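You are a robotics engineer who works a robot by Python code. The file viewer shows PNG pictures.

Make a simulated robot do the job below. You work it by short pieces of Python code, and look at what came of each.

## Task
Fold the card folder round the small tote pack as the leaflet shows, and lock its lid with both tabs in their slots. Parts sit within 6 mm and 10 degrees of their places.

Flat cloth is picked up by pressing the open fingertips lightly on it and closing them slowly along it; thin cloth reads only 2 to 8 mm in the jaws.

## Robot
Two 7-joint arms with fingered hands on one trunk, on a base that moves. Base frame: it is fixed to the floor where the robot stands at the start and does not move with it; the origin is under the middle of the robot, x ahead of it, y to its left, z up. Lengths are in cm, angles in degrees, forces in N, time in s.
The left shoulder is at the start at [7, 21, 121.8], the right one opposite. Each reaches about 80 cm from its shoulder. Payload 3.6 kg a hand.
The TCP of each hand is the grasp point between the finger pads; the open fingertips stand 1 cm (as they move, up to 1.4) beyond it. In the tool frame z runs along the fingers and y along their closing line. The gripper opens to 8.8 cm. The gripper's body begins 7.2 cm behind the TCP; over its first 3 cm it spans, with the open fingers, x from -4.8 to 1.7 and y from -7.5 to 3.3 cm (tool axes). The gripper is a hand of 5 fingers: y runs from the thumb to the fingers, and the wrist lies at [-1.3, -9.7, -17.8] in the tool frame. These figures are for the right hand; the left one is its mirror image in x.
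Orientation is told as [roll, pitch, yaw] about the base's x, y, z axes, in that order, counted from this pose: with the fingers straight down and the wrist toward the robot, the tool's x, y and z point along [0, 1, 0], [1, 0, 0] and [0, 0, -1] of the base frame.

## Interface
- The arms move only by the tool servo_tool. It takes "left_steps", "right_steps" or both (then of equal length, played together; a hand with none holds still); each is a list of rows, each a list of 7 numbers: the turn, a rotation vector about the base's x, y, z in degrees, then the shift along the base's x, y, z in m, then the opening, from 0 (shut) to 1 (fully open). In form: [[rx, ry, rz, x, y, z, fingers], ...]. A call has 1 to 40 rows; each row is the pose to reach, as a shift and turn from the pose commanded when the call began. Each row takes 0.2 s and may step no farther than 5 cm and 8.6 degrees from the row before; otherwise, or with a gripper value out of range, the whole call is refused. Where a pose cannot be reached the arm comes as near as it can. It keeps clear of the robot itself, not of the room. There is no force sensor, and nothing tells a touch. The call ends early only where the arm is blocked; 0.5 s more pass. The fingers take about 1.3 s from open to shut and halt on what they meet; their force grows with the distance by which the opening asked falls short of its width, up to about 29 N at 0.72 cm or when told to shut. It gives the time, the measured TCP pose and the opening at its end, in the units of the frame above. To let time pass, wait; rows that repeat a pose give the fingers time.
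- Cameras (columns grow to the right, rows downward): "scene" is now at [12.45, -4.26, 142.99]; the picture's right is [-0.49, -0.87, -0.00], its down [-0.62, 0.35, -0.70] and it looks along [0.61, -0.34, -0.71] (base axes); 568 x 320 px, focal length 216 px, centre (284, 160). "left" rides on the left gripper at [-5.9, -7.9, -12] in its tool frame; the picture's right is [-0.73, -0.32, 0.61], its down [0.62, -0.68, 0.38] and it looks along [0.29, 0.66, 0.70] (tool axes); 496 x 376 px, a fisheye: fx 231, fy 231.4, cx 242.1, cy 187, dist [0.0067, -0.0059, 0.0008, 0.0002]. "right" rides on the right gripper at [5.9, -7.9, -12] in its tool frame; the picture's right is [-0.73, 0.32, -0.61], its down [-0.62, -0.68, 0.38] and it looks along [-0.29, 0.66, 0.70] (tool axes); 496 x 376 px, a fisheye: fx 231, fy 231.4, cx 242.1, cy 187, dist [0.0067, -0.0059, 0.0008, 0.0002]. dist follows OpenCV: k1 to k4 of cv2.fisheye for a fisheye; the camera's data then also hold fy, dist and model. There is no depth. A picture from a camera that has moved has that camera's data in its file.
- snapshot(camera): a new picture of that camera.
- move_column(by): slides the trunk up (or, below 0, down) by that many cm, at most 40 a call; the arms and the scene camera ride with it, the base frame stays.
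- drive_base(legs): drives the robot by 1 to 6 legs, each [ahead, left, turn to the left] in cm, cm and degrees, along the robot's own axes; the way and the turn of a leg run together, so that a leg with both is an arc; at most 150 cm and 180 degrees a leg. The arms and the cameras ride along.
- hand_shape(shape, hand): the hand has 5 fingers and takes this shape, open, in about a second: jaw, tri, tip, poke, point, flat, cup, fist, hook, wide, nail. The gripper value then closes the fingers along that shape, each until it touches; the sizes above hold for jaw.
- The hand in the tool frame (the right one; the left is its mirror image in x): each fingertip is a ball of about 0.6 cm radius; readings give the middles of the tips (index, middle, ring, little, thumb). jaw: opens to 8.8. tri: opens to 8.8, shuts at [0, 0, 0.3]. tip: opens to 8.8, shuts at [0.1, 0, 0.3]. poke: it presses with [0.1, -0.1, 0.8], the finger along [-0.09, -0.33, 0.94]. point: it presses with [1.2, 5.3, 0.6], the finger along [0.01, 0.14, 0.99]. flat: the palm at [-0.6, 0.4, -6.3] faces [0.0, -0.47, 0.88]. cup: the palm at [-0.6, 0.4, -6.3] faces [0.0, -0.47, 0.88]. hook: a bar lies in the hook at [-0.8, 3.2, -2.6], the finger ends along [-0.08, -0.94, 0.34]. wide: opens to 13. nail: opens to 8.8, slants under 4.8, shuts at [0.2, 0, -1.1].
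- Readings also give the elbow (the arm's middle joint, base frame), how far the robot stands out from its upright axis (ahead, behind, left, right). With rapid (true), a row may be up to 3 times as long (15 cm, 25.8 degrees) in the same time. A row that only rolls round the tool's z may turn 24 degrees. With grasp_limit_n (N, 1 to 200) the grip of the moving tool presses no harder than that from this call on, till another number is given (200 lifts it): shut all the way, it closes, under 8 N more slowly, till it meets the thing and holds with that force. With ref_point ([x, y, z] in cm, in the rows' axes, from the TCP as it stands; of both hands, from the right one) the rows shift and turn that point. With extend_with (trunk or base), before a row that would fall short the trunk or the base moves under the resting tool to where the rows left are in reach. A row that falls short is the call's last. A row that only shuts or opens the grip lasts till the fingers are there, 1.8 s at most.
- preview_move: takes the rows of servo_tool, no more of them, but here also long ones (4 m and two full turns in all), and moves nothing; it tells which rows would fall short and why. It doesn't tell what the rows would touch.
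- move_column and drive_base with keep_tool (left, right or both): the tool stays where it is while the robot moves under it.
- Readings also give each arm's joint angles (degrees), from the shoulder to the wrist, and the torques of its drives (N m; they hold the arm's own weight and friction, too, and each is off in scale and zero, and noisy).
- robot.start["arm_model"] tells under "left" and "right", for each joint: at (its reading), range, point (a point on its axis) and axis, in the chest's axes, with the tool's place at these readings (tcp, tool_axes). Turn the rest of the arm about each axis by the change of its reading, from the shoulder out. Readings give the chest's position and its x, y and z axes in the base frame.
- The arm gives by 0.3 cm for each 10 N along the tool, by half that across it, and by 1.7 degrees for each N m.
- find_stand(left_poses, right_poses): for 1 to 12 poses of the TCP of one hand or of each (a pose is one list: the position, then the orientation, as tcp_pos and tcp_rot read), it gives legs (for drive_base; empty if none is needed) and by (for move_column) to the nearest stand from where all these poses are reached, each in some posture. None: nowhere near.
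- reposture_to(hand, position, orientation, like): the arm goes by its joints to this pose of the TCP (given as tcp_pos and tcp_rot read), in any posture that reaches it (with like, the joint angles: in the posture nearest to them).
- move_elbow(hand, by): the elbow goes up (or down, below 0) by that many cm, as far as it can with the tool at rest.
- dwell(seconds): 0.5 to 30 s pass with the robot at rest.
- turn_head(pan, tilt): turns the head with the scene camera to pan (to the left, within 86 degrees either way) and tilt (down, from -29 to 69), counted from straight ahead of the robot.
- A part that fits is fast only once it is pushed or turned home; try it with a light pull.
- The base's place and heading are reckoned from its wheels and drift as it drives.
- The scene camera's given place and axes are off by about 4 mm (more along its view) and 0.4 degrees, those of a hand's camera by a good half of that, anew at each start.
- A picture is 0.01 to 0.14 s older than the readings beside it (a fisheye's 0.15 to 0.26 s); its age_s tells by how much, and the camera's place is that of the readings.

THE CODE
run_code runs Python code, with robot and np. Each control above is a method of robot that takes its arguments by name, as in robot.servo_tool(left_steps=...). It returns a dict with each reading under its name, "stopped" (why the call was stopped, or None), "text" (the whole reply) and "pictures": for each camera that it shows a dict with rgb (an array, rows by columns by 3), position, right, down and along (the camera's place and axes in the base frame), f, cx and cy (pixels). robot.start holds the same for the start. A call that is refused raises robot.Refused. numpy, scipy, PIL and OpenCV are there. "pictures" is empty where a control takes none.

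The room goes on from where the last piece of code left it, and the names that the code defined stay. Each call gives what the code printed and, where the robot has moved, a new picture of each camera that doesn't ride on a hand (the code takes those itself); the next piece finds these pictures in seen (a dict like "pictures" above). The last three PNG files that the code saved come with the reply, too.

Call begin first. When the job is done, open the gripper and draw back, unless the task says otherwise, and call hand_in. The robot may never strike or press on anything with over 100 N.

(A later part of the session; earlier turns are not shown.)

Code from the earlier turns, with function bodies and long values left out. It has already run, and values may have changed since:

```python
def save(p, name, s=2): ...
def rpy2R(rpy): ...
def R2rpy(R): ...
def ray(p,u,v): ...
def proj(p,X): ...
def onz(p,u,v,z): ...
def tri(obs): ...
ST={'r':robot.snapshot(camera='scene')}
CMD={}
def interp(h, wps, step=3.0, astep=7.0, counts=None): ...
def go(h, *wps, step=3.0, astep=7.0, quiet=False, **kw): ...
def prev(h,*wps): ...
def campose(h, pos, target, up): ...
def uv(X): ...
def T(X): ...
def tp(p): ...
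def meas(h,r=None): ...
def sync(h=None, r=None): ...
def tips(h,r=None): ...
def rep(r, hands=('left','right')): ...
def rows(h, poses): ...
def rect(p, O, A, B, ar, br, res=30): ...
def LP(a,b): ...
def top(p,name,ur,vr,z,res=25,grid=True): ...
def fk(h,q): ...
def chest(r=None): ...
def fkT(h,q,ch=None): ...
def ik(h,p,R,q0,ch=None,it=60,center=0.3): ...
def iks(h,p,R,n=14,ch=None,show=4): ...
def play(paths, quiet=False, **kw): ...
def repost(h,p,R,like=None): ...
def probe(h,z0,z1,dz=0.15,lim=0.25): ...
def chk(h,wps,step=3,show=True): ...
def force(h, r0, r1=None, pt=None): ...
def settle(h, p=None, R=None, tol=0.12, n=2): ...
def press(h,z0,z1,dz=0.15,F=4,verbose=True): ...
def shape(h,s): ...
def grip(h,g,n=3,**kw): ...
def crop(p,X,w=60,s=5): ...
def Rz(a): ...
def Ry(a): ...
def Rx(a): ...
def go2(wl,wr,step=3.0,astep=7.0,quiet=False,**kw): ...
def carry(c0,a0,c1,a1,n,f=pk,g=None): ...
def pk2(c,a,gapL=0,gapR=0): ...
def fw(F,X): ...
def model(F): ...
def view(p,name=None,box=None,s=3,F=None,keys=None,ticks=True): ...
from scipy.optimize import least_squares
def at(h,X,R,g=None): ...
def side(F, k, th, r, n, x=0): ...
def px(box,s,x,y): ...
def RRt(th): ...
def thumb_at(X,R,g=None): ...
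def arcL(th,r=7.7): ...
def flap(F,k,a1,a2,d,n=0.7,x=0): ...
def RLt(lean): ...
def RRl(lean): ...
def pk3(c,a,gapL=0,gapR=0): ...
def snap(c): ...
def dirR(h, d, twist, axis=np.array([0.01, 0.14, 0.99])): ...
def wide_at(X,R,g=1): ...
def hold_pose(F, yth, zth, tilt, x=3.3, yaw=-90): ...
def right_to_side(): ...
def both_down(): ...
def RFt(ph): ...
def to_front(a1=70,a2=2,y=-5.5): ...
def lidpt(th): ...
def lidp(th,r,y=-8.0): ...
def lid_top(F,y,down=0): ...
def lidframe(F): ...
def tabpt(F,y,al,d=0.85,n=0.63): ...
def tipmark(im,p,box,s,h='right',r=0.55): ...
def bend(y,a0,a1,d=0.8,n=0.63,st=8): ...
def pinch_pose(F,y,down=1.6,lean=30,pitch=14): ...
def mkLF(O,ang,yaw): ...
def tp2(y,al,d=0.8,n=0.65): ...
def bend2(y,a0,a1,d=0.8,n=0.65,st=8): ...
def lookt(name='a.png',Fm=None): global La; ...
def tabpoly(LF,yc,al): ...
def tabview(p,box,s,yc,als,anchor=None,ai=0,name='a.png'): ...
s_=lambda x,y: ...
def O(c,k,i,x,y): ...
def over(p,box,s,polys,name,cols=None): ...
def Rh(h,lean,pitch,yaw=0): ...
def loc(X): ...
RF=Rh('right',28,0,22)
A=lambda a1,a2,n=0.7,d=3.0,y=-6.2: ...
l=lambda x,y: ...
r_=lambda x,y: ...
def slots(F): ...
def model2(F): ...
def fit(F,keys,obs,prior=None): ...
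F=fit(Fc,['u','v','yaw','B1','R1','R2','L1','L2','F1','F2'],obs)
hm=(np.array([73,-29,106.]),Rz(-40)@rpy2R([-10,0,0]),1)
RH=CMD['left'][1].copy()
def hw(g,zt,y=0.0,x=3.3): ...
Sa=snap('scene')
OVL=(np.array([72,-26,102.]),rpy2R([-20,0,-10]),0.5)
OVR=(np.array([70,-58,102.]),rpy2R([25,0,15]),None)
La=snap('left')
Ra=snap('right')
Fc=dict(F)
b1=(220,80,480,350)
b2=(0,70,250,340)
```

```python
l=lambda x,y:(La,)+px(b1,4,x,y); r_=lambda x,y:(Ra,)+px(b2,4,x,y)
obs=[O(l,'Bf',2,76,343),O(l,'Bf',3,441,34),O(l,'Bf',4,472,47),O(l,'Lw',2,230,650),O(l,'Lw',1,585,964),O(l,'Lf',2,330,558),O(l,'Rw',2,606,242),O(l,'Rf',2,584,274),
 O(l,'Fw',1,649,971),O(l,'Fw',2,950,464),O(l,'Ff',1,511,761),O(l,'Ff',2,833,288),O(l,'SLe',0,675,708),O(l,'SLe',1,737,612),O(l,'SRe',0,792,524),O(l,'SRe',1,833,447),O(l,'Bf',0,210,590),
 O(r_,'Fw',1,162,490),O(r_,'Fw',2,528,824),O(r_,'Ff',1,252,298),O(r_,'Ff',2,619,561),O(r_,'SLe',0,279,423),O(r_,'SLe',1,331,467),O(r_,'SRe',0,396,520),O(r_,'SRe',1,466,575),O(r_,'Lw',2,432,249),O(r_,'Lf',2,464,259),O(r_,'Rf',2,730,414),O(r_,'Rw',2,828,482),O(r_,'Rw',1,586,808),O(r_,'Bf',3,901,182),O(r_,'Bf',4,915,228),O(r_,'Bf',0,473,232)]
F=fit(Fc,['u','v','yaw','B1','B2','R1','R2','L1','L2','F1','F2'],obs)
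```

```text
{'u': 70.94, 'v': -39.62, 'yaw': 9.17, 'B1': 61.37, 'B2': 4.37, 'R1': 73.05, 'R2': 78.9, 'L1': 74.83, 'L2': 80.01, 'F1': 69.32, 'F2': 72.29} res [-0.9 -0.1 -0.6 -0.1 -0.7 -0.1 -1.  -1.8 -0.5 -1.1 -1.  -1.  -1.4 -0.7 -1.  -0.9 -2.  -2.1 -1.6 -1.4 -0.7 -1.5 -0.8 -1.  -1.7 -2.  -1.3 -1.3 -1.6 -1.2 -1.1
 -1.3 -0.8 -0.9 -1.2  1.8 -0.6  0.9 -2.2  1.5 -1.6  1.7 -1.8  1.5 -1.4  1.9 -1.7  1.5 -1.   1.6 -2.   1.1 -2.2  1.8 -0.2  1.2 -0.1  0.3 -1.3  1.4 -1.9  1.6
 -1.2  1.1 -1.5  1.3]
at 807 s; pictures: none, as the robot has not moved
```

```python
shape('right','jaw'); grip('right',0.28,8); print(ST['r']['right_fingertips'])
TJ=np.array(ST['r']['right_fingertips'])
for pitch,yaw,lean in [(-29,0,0),(-29,15,0),(-29,25,0),(-25,20,8),(-20,15,0),(-20,30,0)]:
    R=Rz(F['yaw']+yaw)@Ry(pitch)@Rx(lean)@rpy2R([0,0,0]); print(pitch,yaw,lean)
    A2=lambda x,z:(fw(F,[x,-5.5,z])-R@TJ[4],R,None)
    wps=[A2(-11.5,8),A2(-10.4,3.9),A2(-8.15,2.7)]
    print(' margin',chk('right',wps,show=True),'cam',loc(wps[-1][0]+R@[5.9,-7.9,-12]))
    print(loc(wps[-1][0]+TJ@R.T).tolist())
```

```text
[[0.49, 1.93, 0.31], [-0.87, 1.81, 0.31], [-2.29, 1.85, -0.06], [-3.62, 1.96, -0.99], [-0.04, -1.89, 0.32]]
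-29 0 0
   5 [ 61.93 -46.61  94.38] [  0. -29.   9.] e 0.00 margin 5 [ 11.  47. -61. 139. -29. -70.  70.] elb [ 35. -78. 103.] wr [ 45. -51. 105.]
   7 [ 63.02 -46.43  90.28] [  0. -29.   9.] e 0.00 margin 13 [  1.  41. -52. 131. -33. -59.  67.] elb [ 31. -76. 101.] wr [ 46. -50. 101.]
   8 [ 65.24 -46.08  89.08] [  0. -29.   9.] e 0.00 margin 19 [  1.  38. -49. 125. -31. -56.  64.] elb [ 32. -74. 100.] wr [ 49. -50. 100.]
 margin 3.4177175651697382 cam [-19.38   0.44  10.56]
[[-4.813800814929973, -4.970000000000004, 4.560718946412408], [-4.918755179786705, -6.330000000000002, 4.50254179198285], [-5.063149950992264, -7.750000000000006, 4.845543468434272], [-5.417814730036031, -9.080000000000004, 5.712268854301016], [-8.149999999999999, -5.5000000000000036, 2.700000000000003]]
-29 15 0
   5 [ 61.81 -46.24  94.38] [ -0. -29.  24.] e 0.00 margin 6 [ 15.  57. -62. 138. -21. -51.  69.] elb [ 36. -81. 107.] wr [ 47. -54. 105.]
   7 [ 62.9  -46.06  90.28] [  0. -29.  24.] e 0.00 margin 14 [ 11.  53. -60. 130. -26. -45.  70.] elb [ 35. -80. 105.] wr [ 48. -54. 101.]
   8 [ 65.12 -45.7   89.08] [  0. -29.  24.] e 0.00 margin 19 [ 12.  49. -59. 125. -24. -42.  68.] elb [ 35. -79. 104.] wr [ 50. -54. 100.]
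 margin 5.228386167252836 cam [-20.53  -2.67  10.56]
[[-5.064653139400654, -4.1245874247151635, 4.560718946412408], [-4.814037369658106, -5.465410736959853, 4.50254179198285], [-4.585988964301084, -6.874397527091554, 4.845543468434272], [-4.584339504068204, -8.250872875499619, 5.712268854301016], [-8.149999999999999, -5.5000000000000036, 2.700000000000003]]
-29 25 0
   5 [ 61.68 -46.01  94.38] [  0. -29.  34.] e 0.00 margin 7 [ 15.  60. -59. 137. -13. -38.  62.] elb [ 35. -83. 109.] wr [ 48. -57. 105.]
   7 [ 62.76 -45.84  90.28] [  0. -29.  34.] e 0.00 margin 16 [ 12.  56. -58. 128. -18. -32.  63.] elb [ 35. -81. 107.] wr [ 49. -56. 101.]
   8 [ 64.98 -45.48  89.08] [  0. -29.  34.] e 0.00 margin 21 [ 15.  53. -59. 123. -15. -30.  61.] elb [ 36. -80. 106.] wr [ 52. -56. 100.]
 margin 7.395592877587234 cam [-20.84  -4.86  10.56]
[[-5.350364378188282, -3.6097181724555467, 4.560718946412408], [-4.870724500374055, -4.8866523940632405, 4.50254179198285], [-4.401472674253251, -6.234633318866626, 4.845543468434272], [-4.16082583717311, -7.589910488045493, 5.712268854301016], [-8.149999999999999, -5.5000000000000036, 2.700000000000003]]
-25 20 8
   5 [ 61.84 -46.12  94.27] [  8. -25.  29.] e 0.00 margin 8 [ 18.  61. -59. 136.  -2. -37.  63.] elb [ 36. -83. 110.] wr [ 50. -57. 106.]
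   7 [ 62.92 -45.95  90.17] [  8. -25.  29.] e 0.00 margin 16 [ 15.  57. -58. 128.  -6. -32.  63.] elb [ 36. -81. 108.] wr [ 51. -57. 102.]
   8 [ 65.15 -45.59  88.97] [  8. -25.  29.] e 0.00 margin 22 [ 18.  54. -59. 122.  -4. -30.  60.] elb [ 37. -80. 107.] wr [ 53. -57. 101.]
 margin 8.231304718070305 cam [-19.87  -5.33  11.97]
[[-5.1089504951068605, -3.836104276694473, 4.390227478996479], [-4.675360786079108, -5.111487452588734, 4.167971502988834], [-4.209765831186446, -6.493249768310888, 4.337836863874003], [-3.9135850561377388, -7.92476864419781, 5.051230623638531], [-8.149999999999991, -5.500000000000005, 2.700000000000003]]
-20 15 0
   5 [ 61.96 -46.17  94.13] [  0. -20.  24.] e 0.00 margin 5 [ 26.  56. -67. 139.  -5. -59.  63.] elb [ 39. -81. 108.] wr [ 49. -54. 108.]
   7 [ 63.05 -45.99  90.03] [ -0. -20.  24.] e 0.00 margin 13 [ 21.  53. -65. 131.  -9. -53.  63.] elb [ 38. -80. 106.] wr [ 50. -53. 103.]
   8 [ 65.27 -45.63  88.83] [ -0. -20.  24.] e 0.00 margin 18 [ 22.  50. -64. 126.  -7. -50.  61.] elb [ 39. -79. 106.] wr [ 52. -53. 102.]
 margin 5.016665470750354 cam [-19.21  -2.31  12.22]
[[-4.823165476852625, -4.059881000553341, 4.0159138737119235], [-4.580092380056042, -5.402725365922677, 3.974871456512844], [-4.2984978542961025, -6.797364516334601, 4.336238531936644], [-4.161664916759705, -8.137617561169154, 5.247774885033365], [-8.149999999999999, -5.5000000000000036, 2.700000000000003]]
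-20 30 0
   5 [ 61.73 -45.8   94.13] [  0. -20.  39.] e 0.00 margin 8 [ 27.  61. -64. 136.   9. -41.  48.] elb [ 38. -83. 111.] wr [ 51. -56. 108.]
   7 [ 62.81 -45.63  90.03] [  0. -20.  39.] e 0.00 margin 16 [ 23.  57. -64. 128.   6. -36.  47.] elb [ 38. -81. 109.] wr [ 52. -56. 103.]
   8 [ 65.03 -45.27  88.83] [  0. -20.  39.] e 0.00 margin 21 [ 25.  54. -65. 123.   8. -34.  45.] elb [ 39. -80. 108.] wr [ 54. -56. 102.]
 margin 7.940991060694984 cam [-19.66  -5.29  12.22]
[[-5.309254838572651, -3.247903731009792, 4.0159138737119235], [-4.726910560334573, -4.482079837403781, 3.974871456512844], [-4.0939519621892355, -5.756315784877218, 4.336238531936644], [-3.614898480675995, -7.015485844413731, 5.247774885033365], [-8.149999999999999, -5.5000000000000036, 2.700000000000003]]
at 811 s; pictures: scene
```

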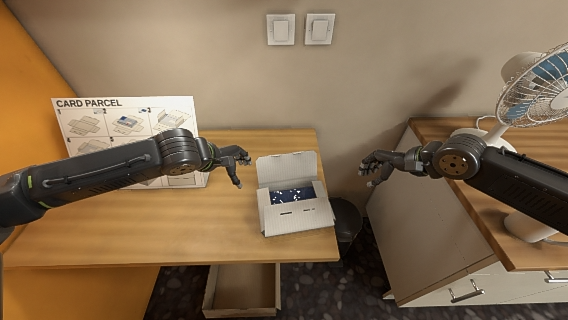

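```python
grip('left',0.45,5); TW=np.array(ST['r']['left_fingertips']); print(TW)
RH=Rz(F['yaw'])@rpy2R([0,0,-90])
def pinp(zt,y=-0.0,x=3.6): return (fw(F,[x,y,zt])-RH@[0,0,0.3],RH,0.45)
go('left',(hm[0],hm[1],0.45),pinp(13,2,2.8),pinp(7),quiet=True)
go('left',pinp(3.9),step=0.8,quiet=True)
print(loc(tips('left')))
z=CMD['left'][0][2]
r0=press('left',z,z-1.2,0.15,F=7)
print(loc(tips('left')))
```

```text
[[-0.5   3.51  0.25]
 [ 0.93  3.54  0.26]
 [ 2.29  3.55 -0.08]
 [ 3.64  3.54 -0.98]
 [-0.07 -3.61  0.28]]
[[ 2.97 -3.64  3.9 ]
 [ 4.4  -3.67  3.89]
 [ 5.76 -3.68  4.24]
 [ 7.11 -3.67  5.14]
 [ 3.41  3.48  3.87]]
cmd 89.23 tcp 89.30 F [-0.4   0.22  0.52] tipz [89.04 89.04 89.38 90.29 89.03]
cmd 89.08 tcp 89.22 F [-0.57  0.56  0.81] tipz [88.97 88.96 89.31 90.21 88.94]
cmd 88.93 tcp 89.09 F [-0.57  0.37  1.53] tipz [88.84 88.83 89.18 90.08 88.81]
cmd 88.78 tcp 89.06 F [-0.22  0.18  2.58] tipz [88.81 88.8  89.15 90.05 88.78]
cmd 88.63 tcp 89.04 F [-0.62 -0.84  5.15] tipz [88.79 88.79 89.13 90.04 88.75]
cmd 88.48 tcp 88.95 F [-0.59 -0.96  9.03] tipz [88.72 88.72 89.07 89.99 88.77]
[[ 2.98 -3.47  3.54]
 [ 4.41 -3.5   3.54]
 [ 5.77 -3.51  3.89]
 [ 7.09 -3.61  4.81]
 [ 3.42  3.59  3.59]]
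at 821 s; pictures: scene
```

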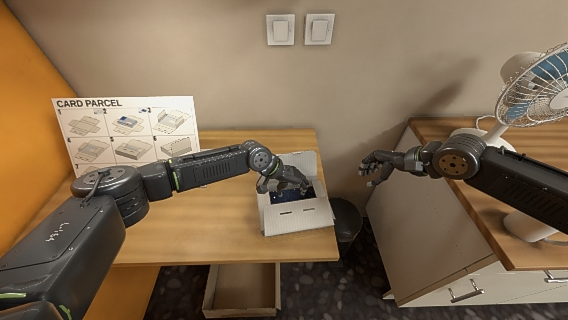

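```python
RJ=Rz(F['yaw']+8)@Ry(-29)@Rx(3)@rpy2R([0,0,0])
A2=lambda x,z,y=-6.0:(fw(F,[x,y,z])-RJ@TJ[4],RJ,0.28)
print(np.round(loc(A2(-8.15,2.7)[0]+TJ@RJ.T),2))
w0=(fw(F,[-8,-14,12]),Rz(F['yaw']+20)@Ry(-20)@Rx(10)@rpy2R([0,0,0]),0.28)
print(chk('right',[w0,A2(-11,7.5,-7),A2(-10.6,4.8)]))
go('right',w0,A2(-11,7.5,-7),quiet=True); go('right',A2(-10.5,4.6),step=0.8,quiet=True)
go('right',A2(-10.3,3.9),A2(-9.6,3.25),A2(-8.8,2.95),step=0.25,quiet=True)
La=snap('left'); Ra=snap('right')
Fc=dict(F); Fc.update(F1=77,F2=92,L1=80,L2=93,R1=80,R2=93)
view(La,'a.png',(160,40,496,376),3,Fc); view(Ra,'b.png',(60,40,360,300),4,Fc)
print(loc(tips('right')))
```

```text
[[-4.93 -5.01  4.58]
 [-4.81 -6.37  4.46]
 [-4.72 -7.81  4.74]
 [-4.85 -9.22  5.55]
 [-8.15 -6.    2.7 ]]
   3 [ 65.27 -54.72  97.18] [ 10. -20.  29.] e 0.00 margin 14 [ 32.  77. -61. 130.  31. -23.  49.] elb [ 35. -86. 118.] wr [ 54. -66. 110.]
   6 [ 62.62 -47.82  93.88] [  3. -29.  17.] e 0.00 margin 7 [  7.  54. -52. 137. -21. -51.  69.] elb [ 33. -81. 106.] wr [ 47. -55. 105.]
   7 [ 62.85 -46.77  91.18] [  3. -29.  17.] e 0.00 margin 12 [  4.  50. -53. 132. -25. -48.  68.] elb [ 33. -79. 104.] wr [ 47. -54. 102.]
6.998258538898369
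[[-5.71 -4.98  5.01]
 [-5.5  -6.29  4.84]
 [-5.49 -7.78  5.15]
 [-5.61 -9.19  5.95]
 [-8.92 -5.98  3.1 ]]
at 828 s; pictures: scene, a.png, b.png
```

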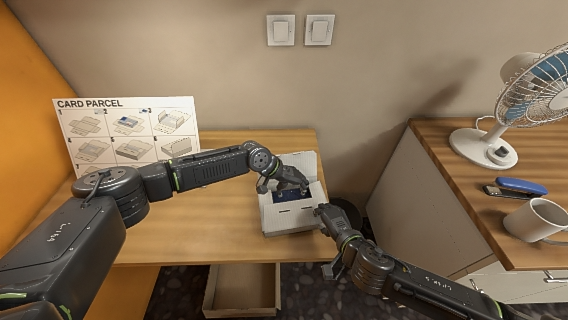

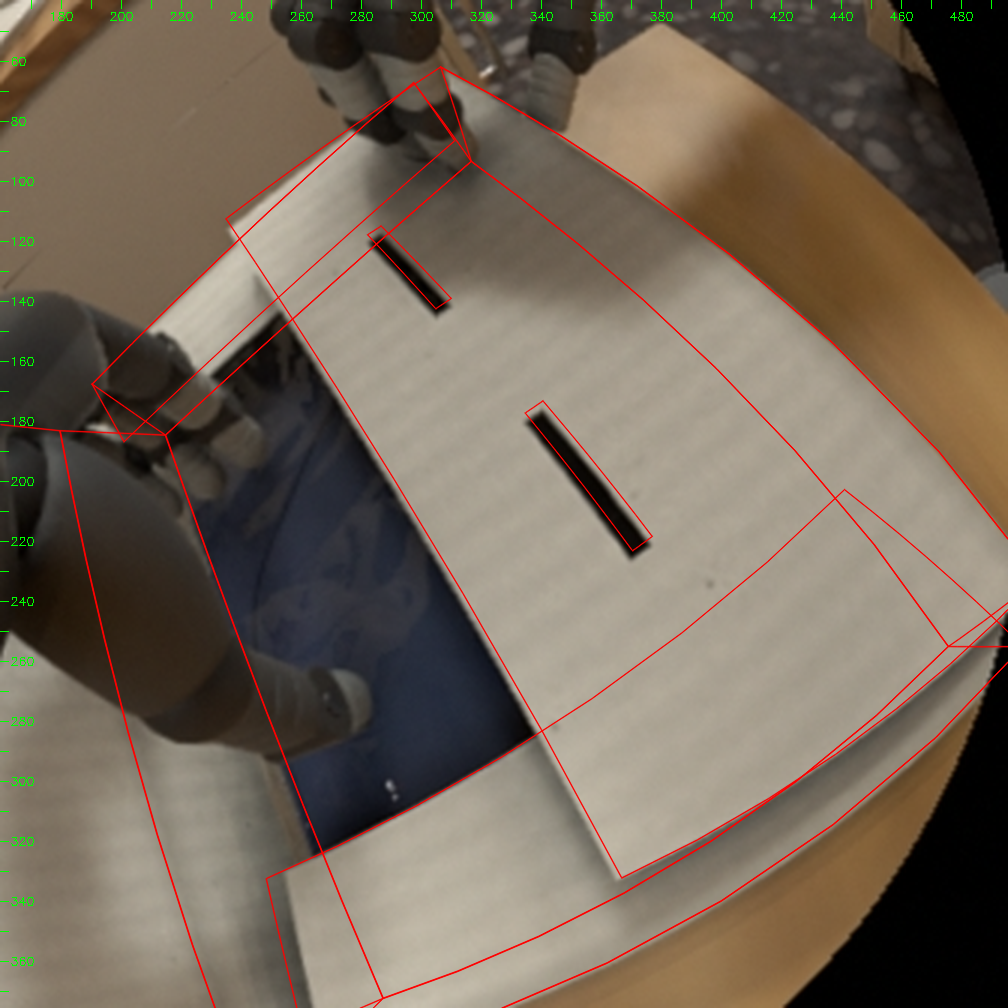

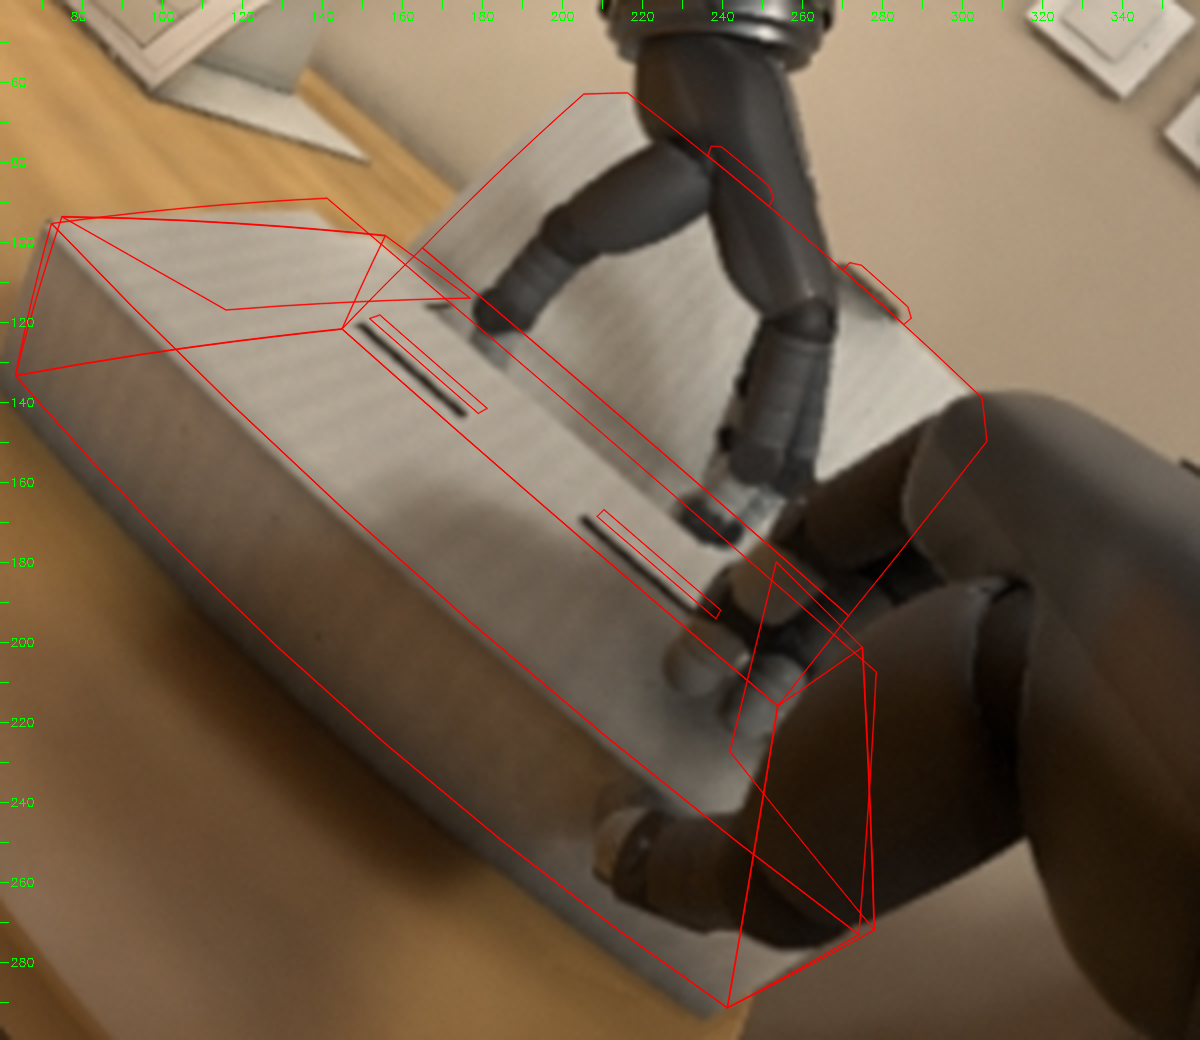

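```python
go('right',A2(-8.4,2.85),A2(-8.0,2.75),step=0.15,quiet=True)
La=snap('left'); Ra=snap('right'); Sa=snap('scene')
Fc=dict(F); Fc.update(F1=88,F2=90,L1=85,L2=93,R1=85,R2=93)
b1=(160,40,496,376); b2=(60,40,360,300)
view(La,'a.png',b1,3,Fc); view(Ra,'b.png',b2,4,Fc); view(Sa,'c.png',(240,135,350,250),8,Fc)
print(loc(tips('right')))
```

```text
[[-5.08 -4.89  4.86]
 [-4.97 -6.27  4.78]
 [-4.85 -7.68  5.  ]
 [-4.98 -9.1   5.79]
 [-8.39 -5.82  2.94]]
at 829 s; pictures: scene, a.png, b.png, c.png
```

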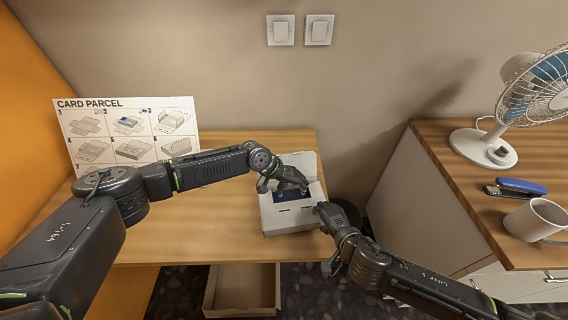

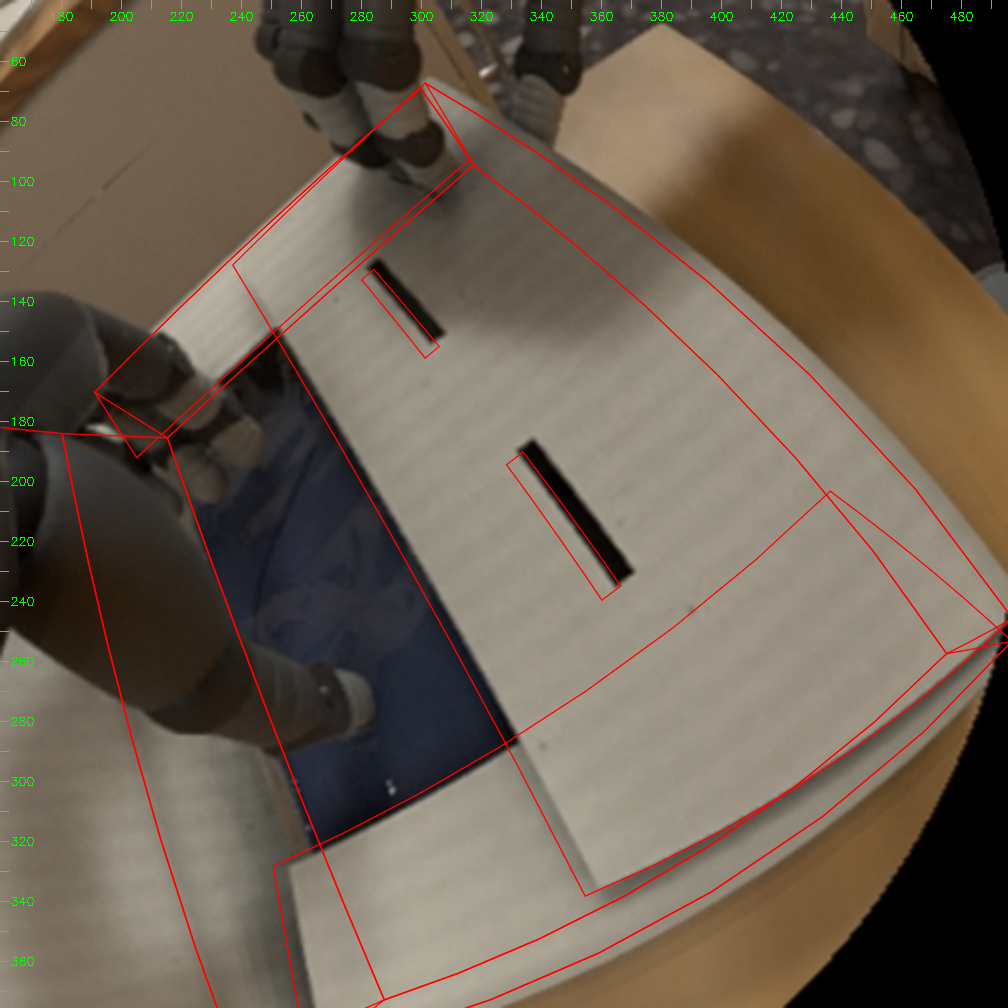

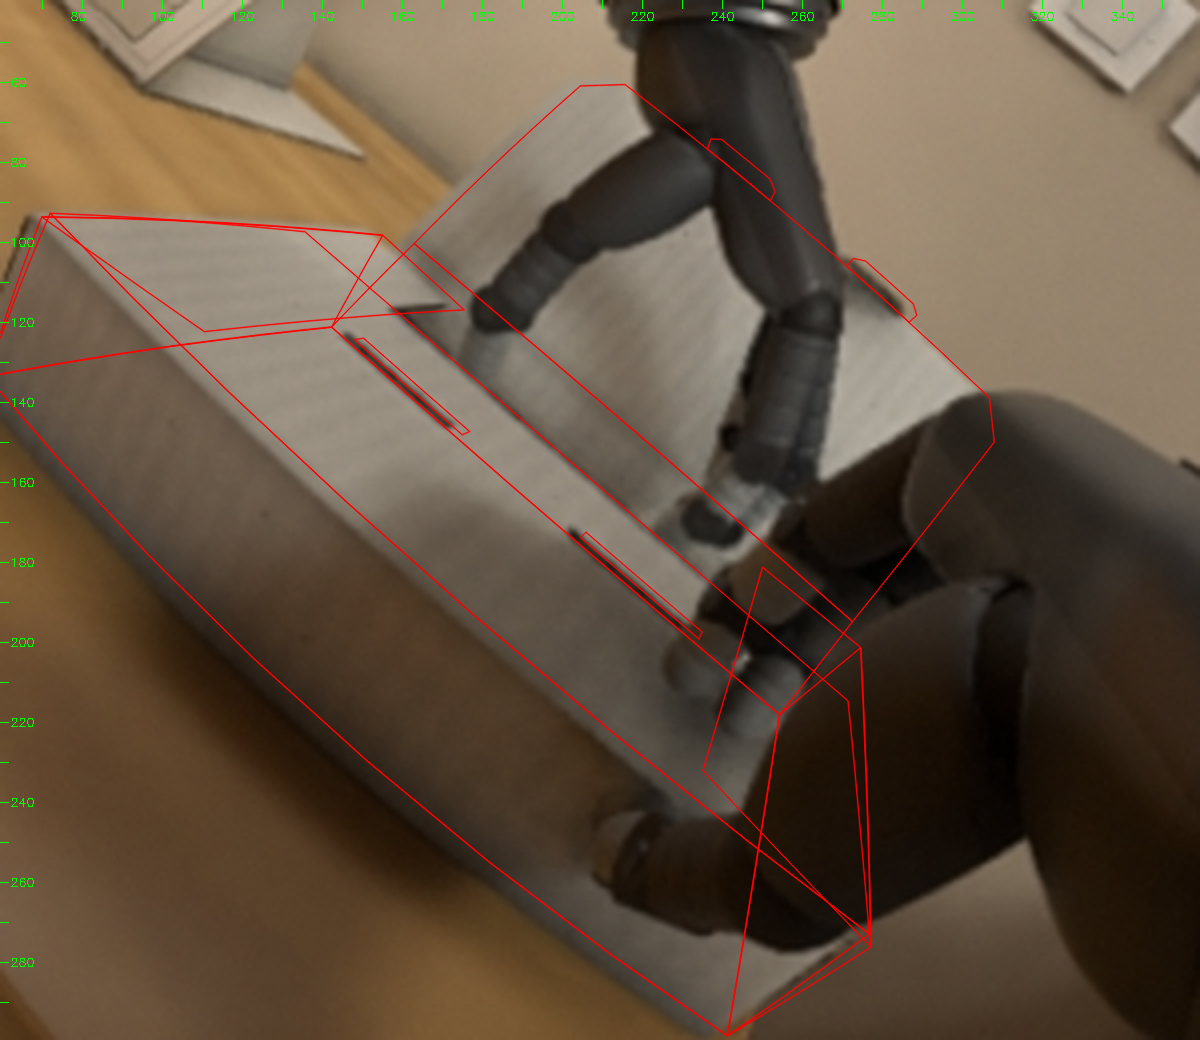

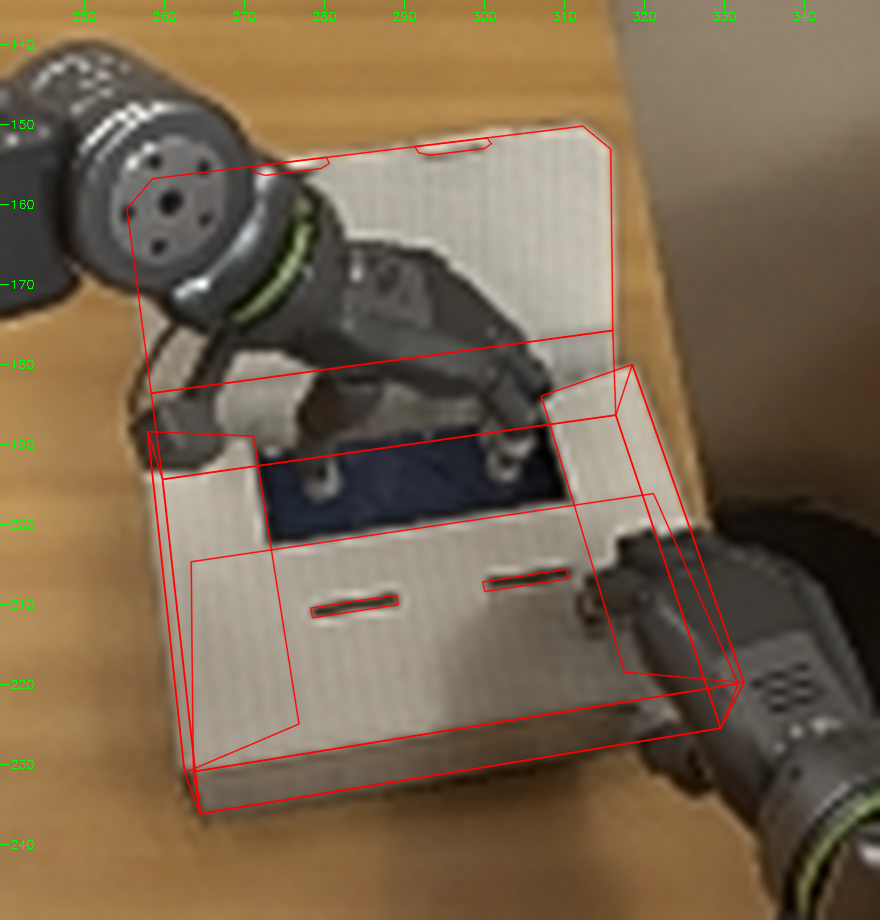

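```python
La=snap('left'); Ra=snap('right')
b1=(200,40,496,376); b2=(30,40,330,320)
view(La,'a.png',b1,4); view(Ra,'b.png',b2,4)
rep(ST['r'],['left','right'])
```

```text
t=829.1 stopped=None chestz=125.6
  left pos [ 74.4  -39.    88.98] rpy [  0.3  -0.4 -80.8] gap 5.92 | err [-0.09  0.05  0.5 ] 0.5deg | q [66.7, 22.4, -89.5, 78.5, 89.3, -43.9, -32.1] elbow [ 57.  -6. 114.]
  right pos [ 65.11 -46.28  89.34] rpy [  3.4 -29.2  17.2] gap 2.5 | err [-0.31  0.07  0.21] 0.5deg | q [10.3, 48.2, -57.8, 125.2, -26.4, -46.0, 72.9] elbow [ 35. -79. 104.]
at 829 s; pictures: a.png, b.png
```

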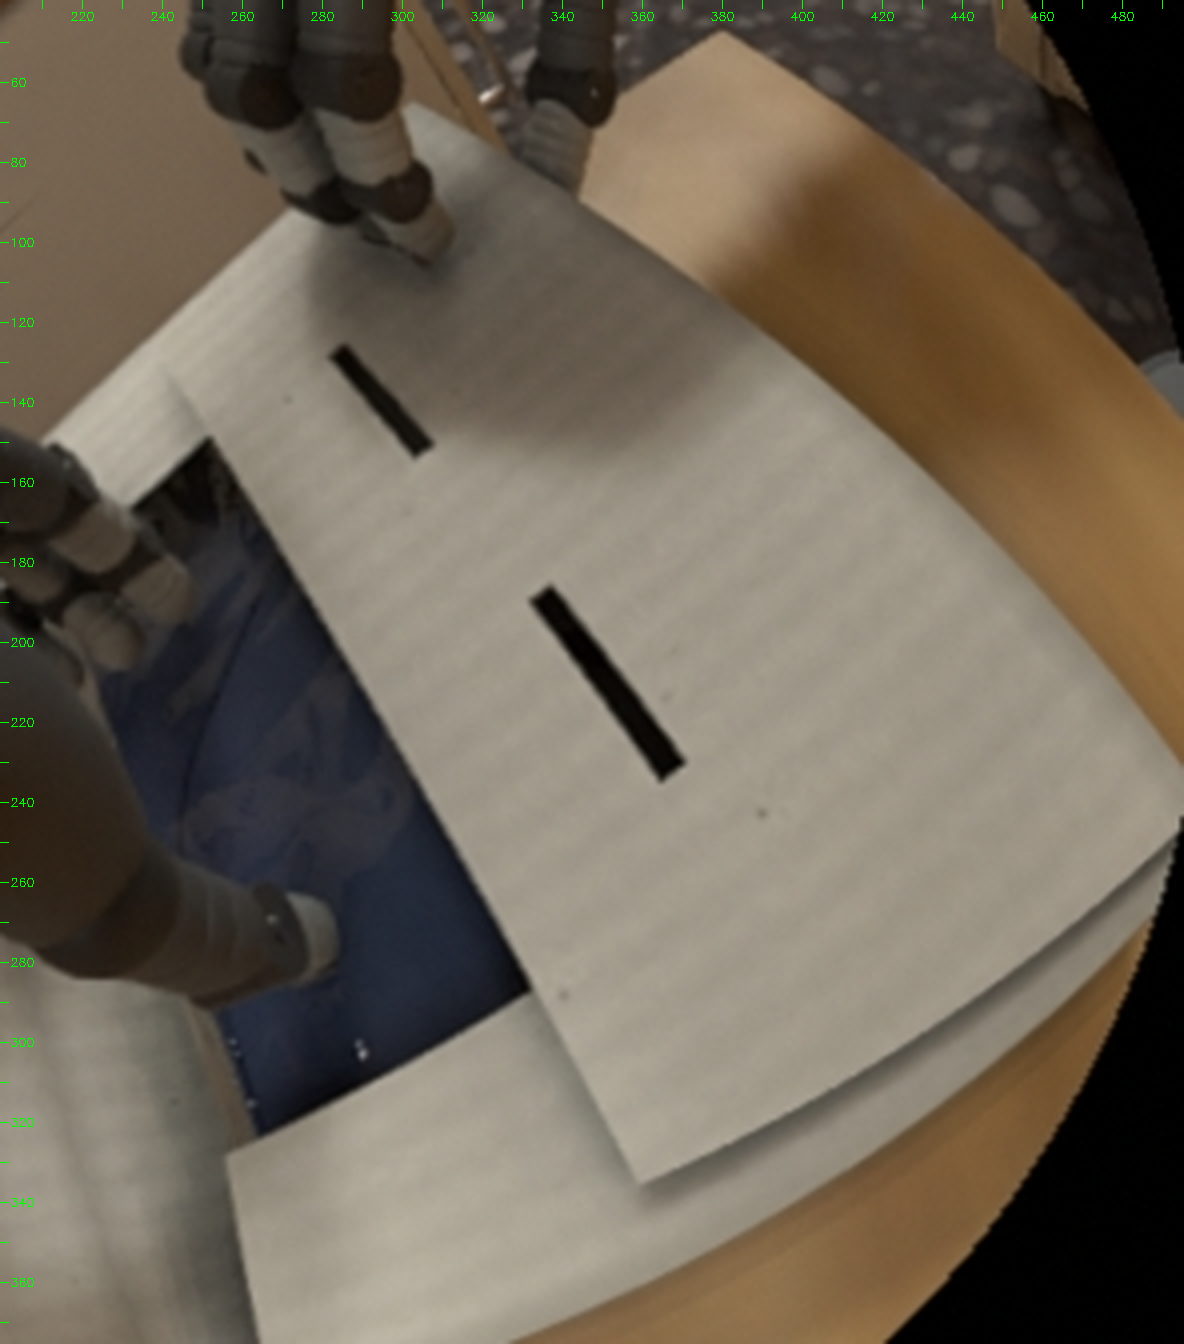

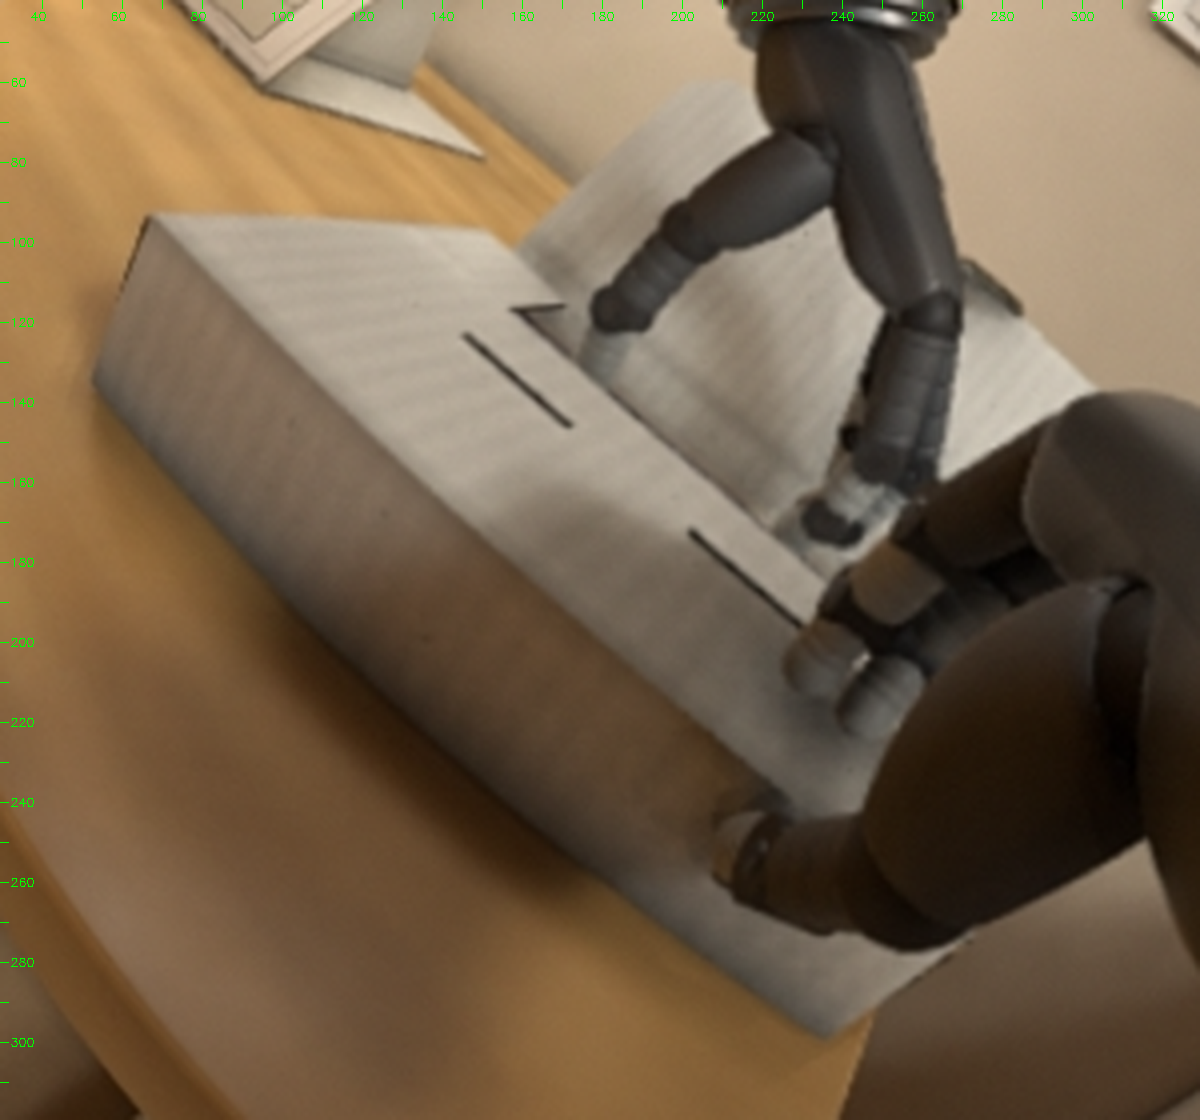

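```python
def fit2(F,keys,obs,lines=(),prior=None,offs=True,osig=1.0,quiet=False):
    pics=[]
    for o in list(obs)+list(lines):
        if not any(o[0] is p for p in pics): pics.append(o[0])
    idx=lambda p:[i for i,q in enumerate(pics) if q is p][0]
    def res(x):
        F2=dict(F); F2.update(zip(keys,x[:len(keys)])); M=model2(F2); off=x[len(keys):].reshape(-1,2)
        r=[proj(p,M[k][i])+off[idx(p)]-[a,b] for p,k,i,a,b in obs]
        for p,k,(i,j),a,b in lines:
            q=proj(p,np.linspace(M[k][i],M[k][j],60))+off[idx(p)]; n=np.argmin(np.linalg.norm((q[:-1]+q[1:])/2-[a,b],axis=1)); t=q[n+1]-q[n]; t/=np.linalg.norm(t); e=q[n]-[a,b]
            r.append(np.array([t[0]*e[1]-t[1]*e[0]]))
        r.append(off.ravel()/(osig if offs else 1e-3))
        if prior: r.append(np.array([(F2[k]-v)/s for k,(v,s) in prior.items()]))
        return np.concatenate(r)
    o=least_squares(res,[F[k] for k in keys]+[0.]*(2*len(pics))); F2=dict(F); F2.update(zip(keys,map(float,o.x)))
    if not quiet: print({k:round(F2[k],2) for k in keys},'off',np.round(o.x[len(keys):],1),'res',np.round(o.fun,1))
    return F2
l=lambda x,y:(La,)+px(b1,4,x,y); r_=lambda x,y:(Ra,)+px(b2,4,x,y)
obs=[O(l,'SL',0,686,763),O(l,'SL',1,662,783),O(l,'SL',2,529,599),O(l,'SL',3,551,584),O(l,'SR',0,435,445),O(l,'SR',1,415,459),O(l,'SR',2,328,355),O(l,'SR',3,345,343),
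     O(l,'Ff',1,641,1184),O(l,'Lf',2,226,1156),O(l,'Fw',2,413,100),
     O(r_,'Fw',0,91,381),O(r_,'Fw',1,153,214),O(r_,'Fw',3,828,1040),O(r_,'SLe',0,465,334),O(r_,'SLe',1,572,428),O(r_,'SRe',0,690,530),O(r_,'Lw',2,485,230),O(r_,'Bf',2,738,86),O(r_,'Bf',1,685,87)]
lines=[O(l,'Lf',(1,2),530,992),O(l,'Lf',(1,2),260,1136),O(l,'Lw',(1,2),520,1340),O(l,'Lw',(1,2),1000,1058),O(l,'Rf',(1,2),210,437),O(l,'Rf',(1,2),130,509),O(l,'Rw',(1,2),50,436),O(l,'Rw',(1,2),280,213),O(l,'Ff',(1,2),310,598),O(l,'Fw',(1,2),900,447),O(l,'Fw',(1,2),1100,655),O(r_,'Fw',(1,2),500,590),O(r_,'Fw',(0,3),400,707),O(r_,'Ff',(1,2),700,463)]
F=fit2(Fc,['u','v','yaw','B1','R1','R2','L1','L2','F1','F2'],obs,lines)
print(loc(tips('right')))
```

```text
{'u': 70.72, 'v': -39.59, 'yaw': 9.2, 'B1': 61.34, 'R1': 82.28, 'R2': 97.54, 'L1': 82.97, 'L2': 98.09, 'F1': 85.59, 'F2': 89.95} off [-0.9 -0.2 -2.2  0.9] res [ 0.5 -0.2  0.1 -0.4  0.2  0.1  0.3 -0.4  0.2 -0.7  0.3 -0.5  0.1 -0.3  0.1 -0.6  0.2  1.2 -0.6  0.7  0.7  0.3 -0.5 -0.5 -2.   0.2  1.5  1.1 -0.2 -0.2  0.2
  0.2  0.7  0.7  0.2  1.2 -1.3 -0.1  0.7 -0.  -1.1 -1.4  1.4  1.1  0.  -0.   0.7 -0.7  0.6 -0.7 -1.3 -5.6 -0.4  1.3 -0.9 -0.2 -2.2  0.9]
[[-4.87 -4.96  4.86]
 [-4.77 -6.34  4.78]
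 [-4.65 -7.75  5.  ]
 [-4.78 -9.17  5.79]
 [-8.19 -5.89  2.94]]
at 829 s; pictures: none, as the robot has not moved
```

```python
pR=CMD['right'][0].copy()
go('right',(pR+Rz(F['yaw'])@[-0.15,0,0.03],None,None),quiet=True)
pL=CMD['left'][0].copy()
go('left',(pL+[0,0,1.5],None,None),step=0.4,quiet=True)
go('left',pinp(8),pinp(14,3,2.8),(hm[0],hm[1],0.45),quiet=True)
shape('left','poke')
RLp=Rz(F['yaw']-15)@Ry(3)@Rx(-28)@rpy2R([0,0,0])
AL=lambda a1,a2,d=7.6,n=0.75,y=0.0: at('left',flap(F,'B',a1,a2,d,n,y),RLp)
wv=at('left',fw(F,[6,7,17]),RLp)
print(chk('left',[wv,AL(F['B1'],F['B2'],12.5,2.5),AL(F['B1'],F['B2'],7.6,1.6),AL(91,3),AL(91,45),AL(90,88)]))
go('left',wv)
robot.dwell(seconds=0.5)
La=snap('left'); Ra=snap('right')
b1=(200,100,496,376); b2=(30,20,330,320)
view(La,'a.png',b1,4,F); view(Ra,'b.png',b2,4,F); rep(ST['r'],['right'])
```

```text
4 [ 75.55 -31.49 102.29] [-28.   3.  -6.] e 0.00 margin 28 [ 72.  44. -82. 110.  55. -53.  77.] elb [ 53.   4. 118.] wr [ 68. -21. 118.]
   9 [ 87.2  -36.7   99.16] [-28.   3.  -6.] e 0.00 margin 35 [ 72.  22. -79.  71.  64. -46.  56.] elb [ 58.  -6. 117.] wr [ 79. -26. 115.]
   11 [ 84.4  -37.15  95.07] [-28.   3.  -6.] e 0.00 margin 36 [ 66.  24. -79.  77.  56. -45.  62.] elb [ 57.  -6. 114.] wr [ 77. -27. 111.]
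   14 [ 78.13 -38.17  96.92] [-28.   3.  -6.] e 0.00 margin 28 [ 64.  29. -78.  96.  46. -53.  76.] elb [ 55.  -3. 113.] wr [ 70. -28. 113.]
   16 [ 73.03 -38.99  95.1 ] [-28.   3.  -6.] e 0.00 margin 25 [ 60.  31. -80. 106.  37. -56.  85.] elb [ 54.  -2. 112.] wr [ 65. -29. 111.]
   18 [ 70.51 -39.4   90.3 ] [-28.   3.  -6.] e 0.00 margin 27 [ 52.  31. -81. 106.  28. -54.  87.] elb [ 52.  -2. 108.] wr [ 63. -29. 106.]
24.89470463368204
t=838.0 stopped=None chestz=125.3
  left pos [ 75.54 -31.46 102.27] rpy [-28.1   3.1  -5.8] gap 0.02 | err [-0.02  0.03 -0.02] 0.1deg | q [74.2, 44.9, -84.2, 110.5, 55.3, -51.5, 78.1] elbow [ 53.   4. 119.]
t=838.0 stopped=None chestz=125.3
  right pos [ 65.19 -46.44  89.12] rpy [  3.3 -29.2  16.9] gap 2.44 | err [-0.08 -0.05 -0.04] 0.4deg | q [10.8, 48.5, -58.6, 125.6, -27.1, -47.0, 73.8] elbow [ 35. -79. 104.]
at 838 s; pictures: scene, a.png, b.png
```

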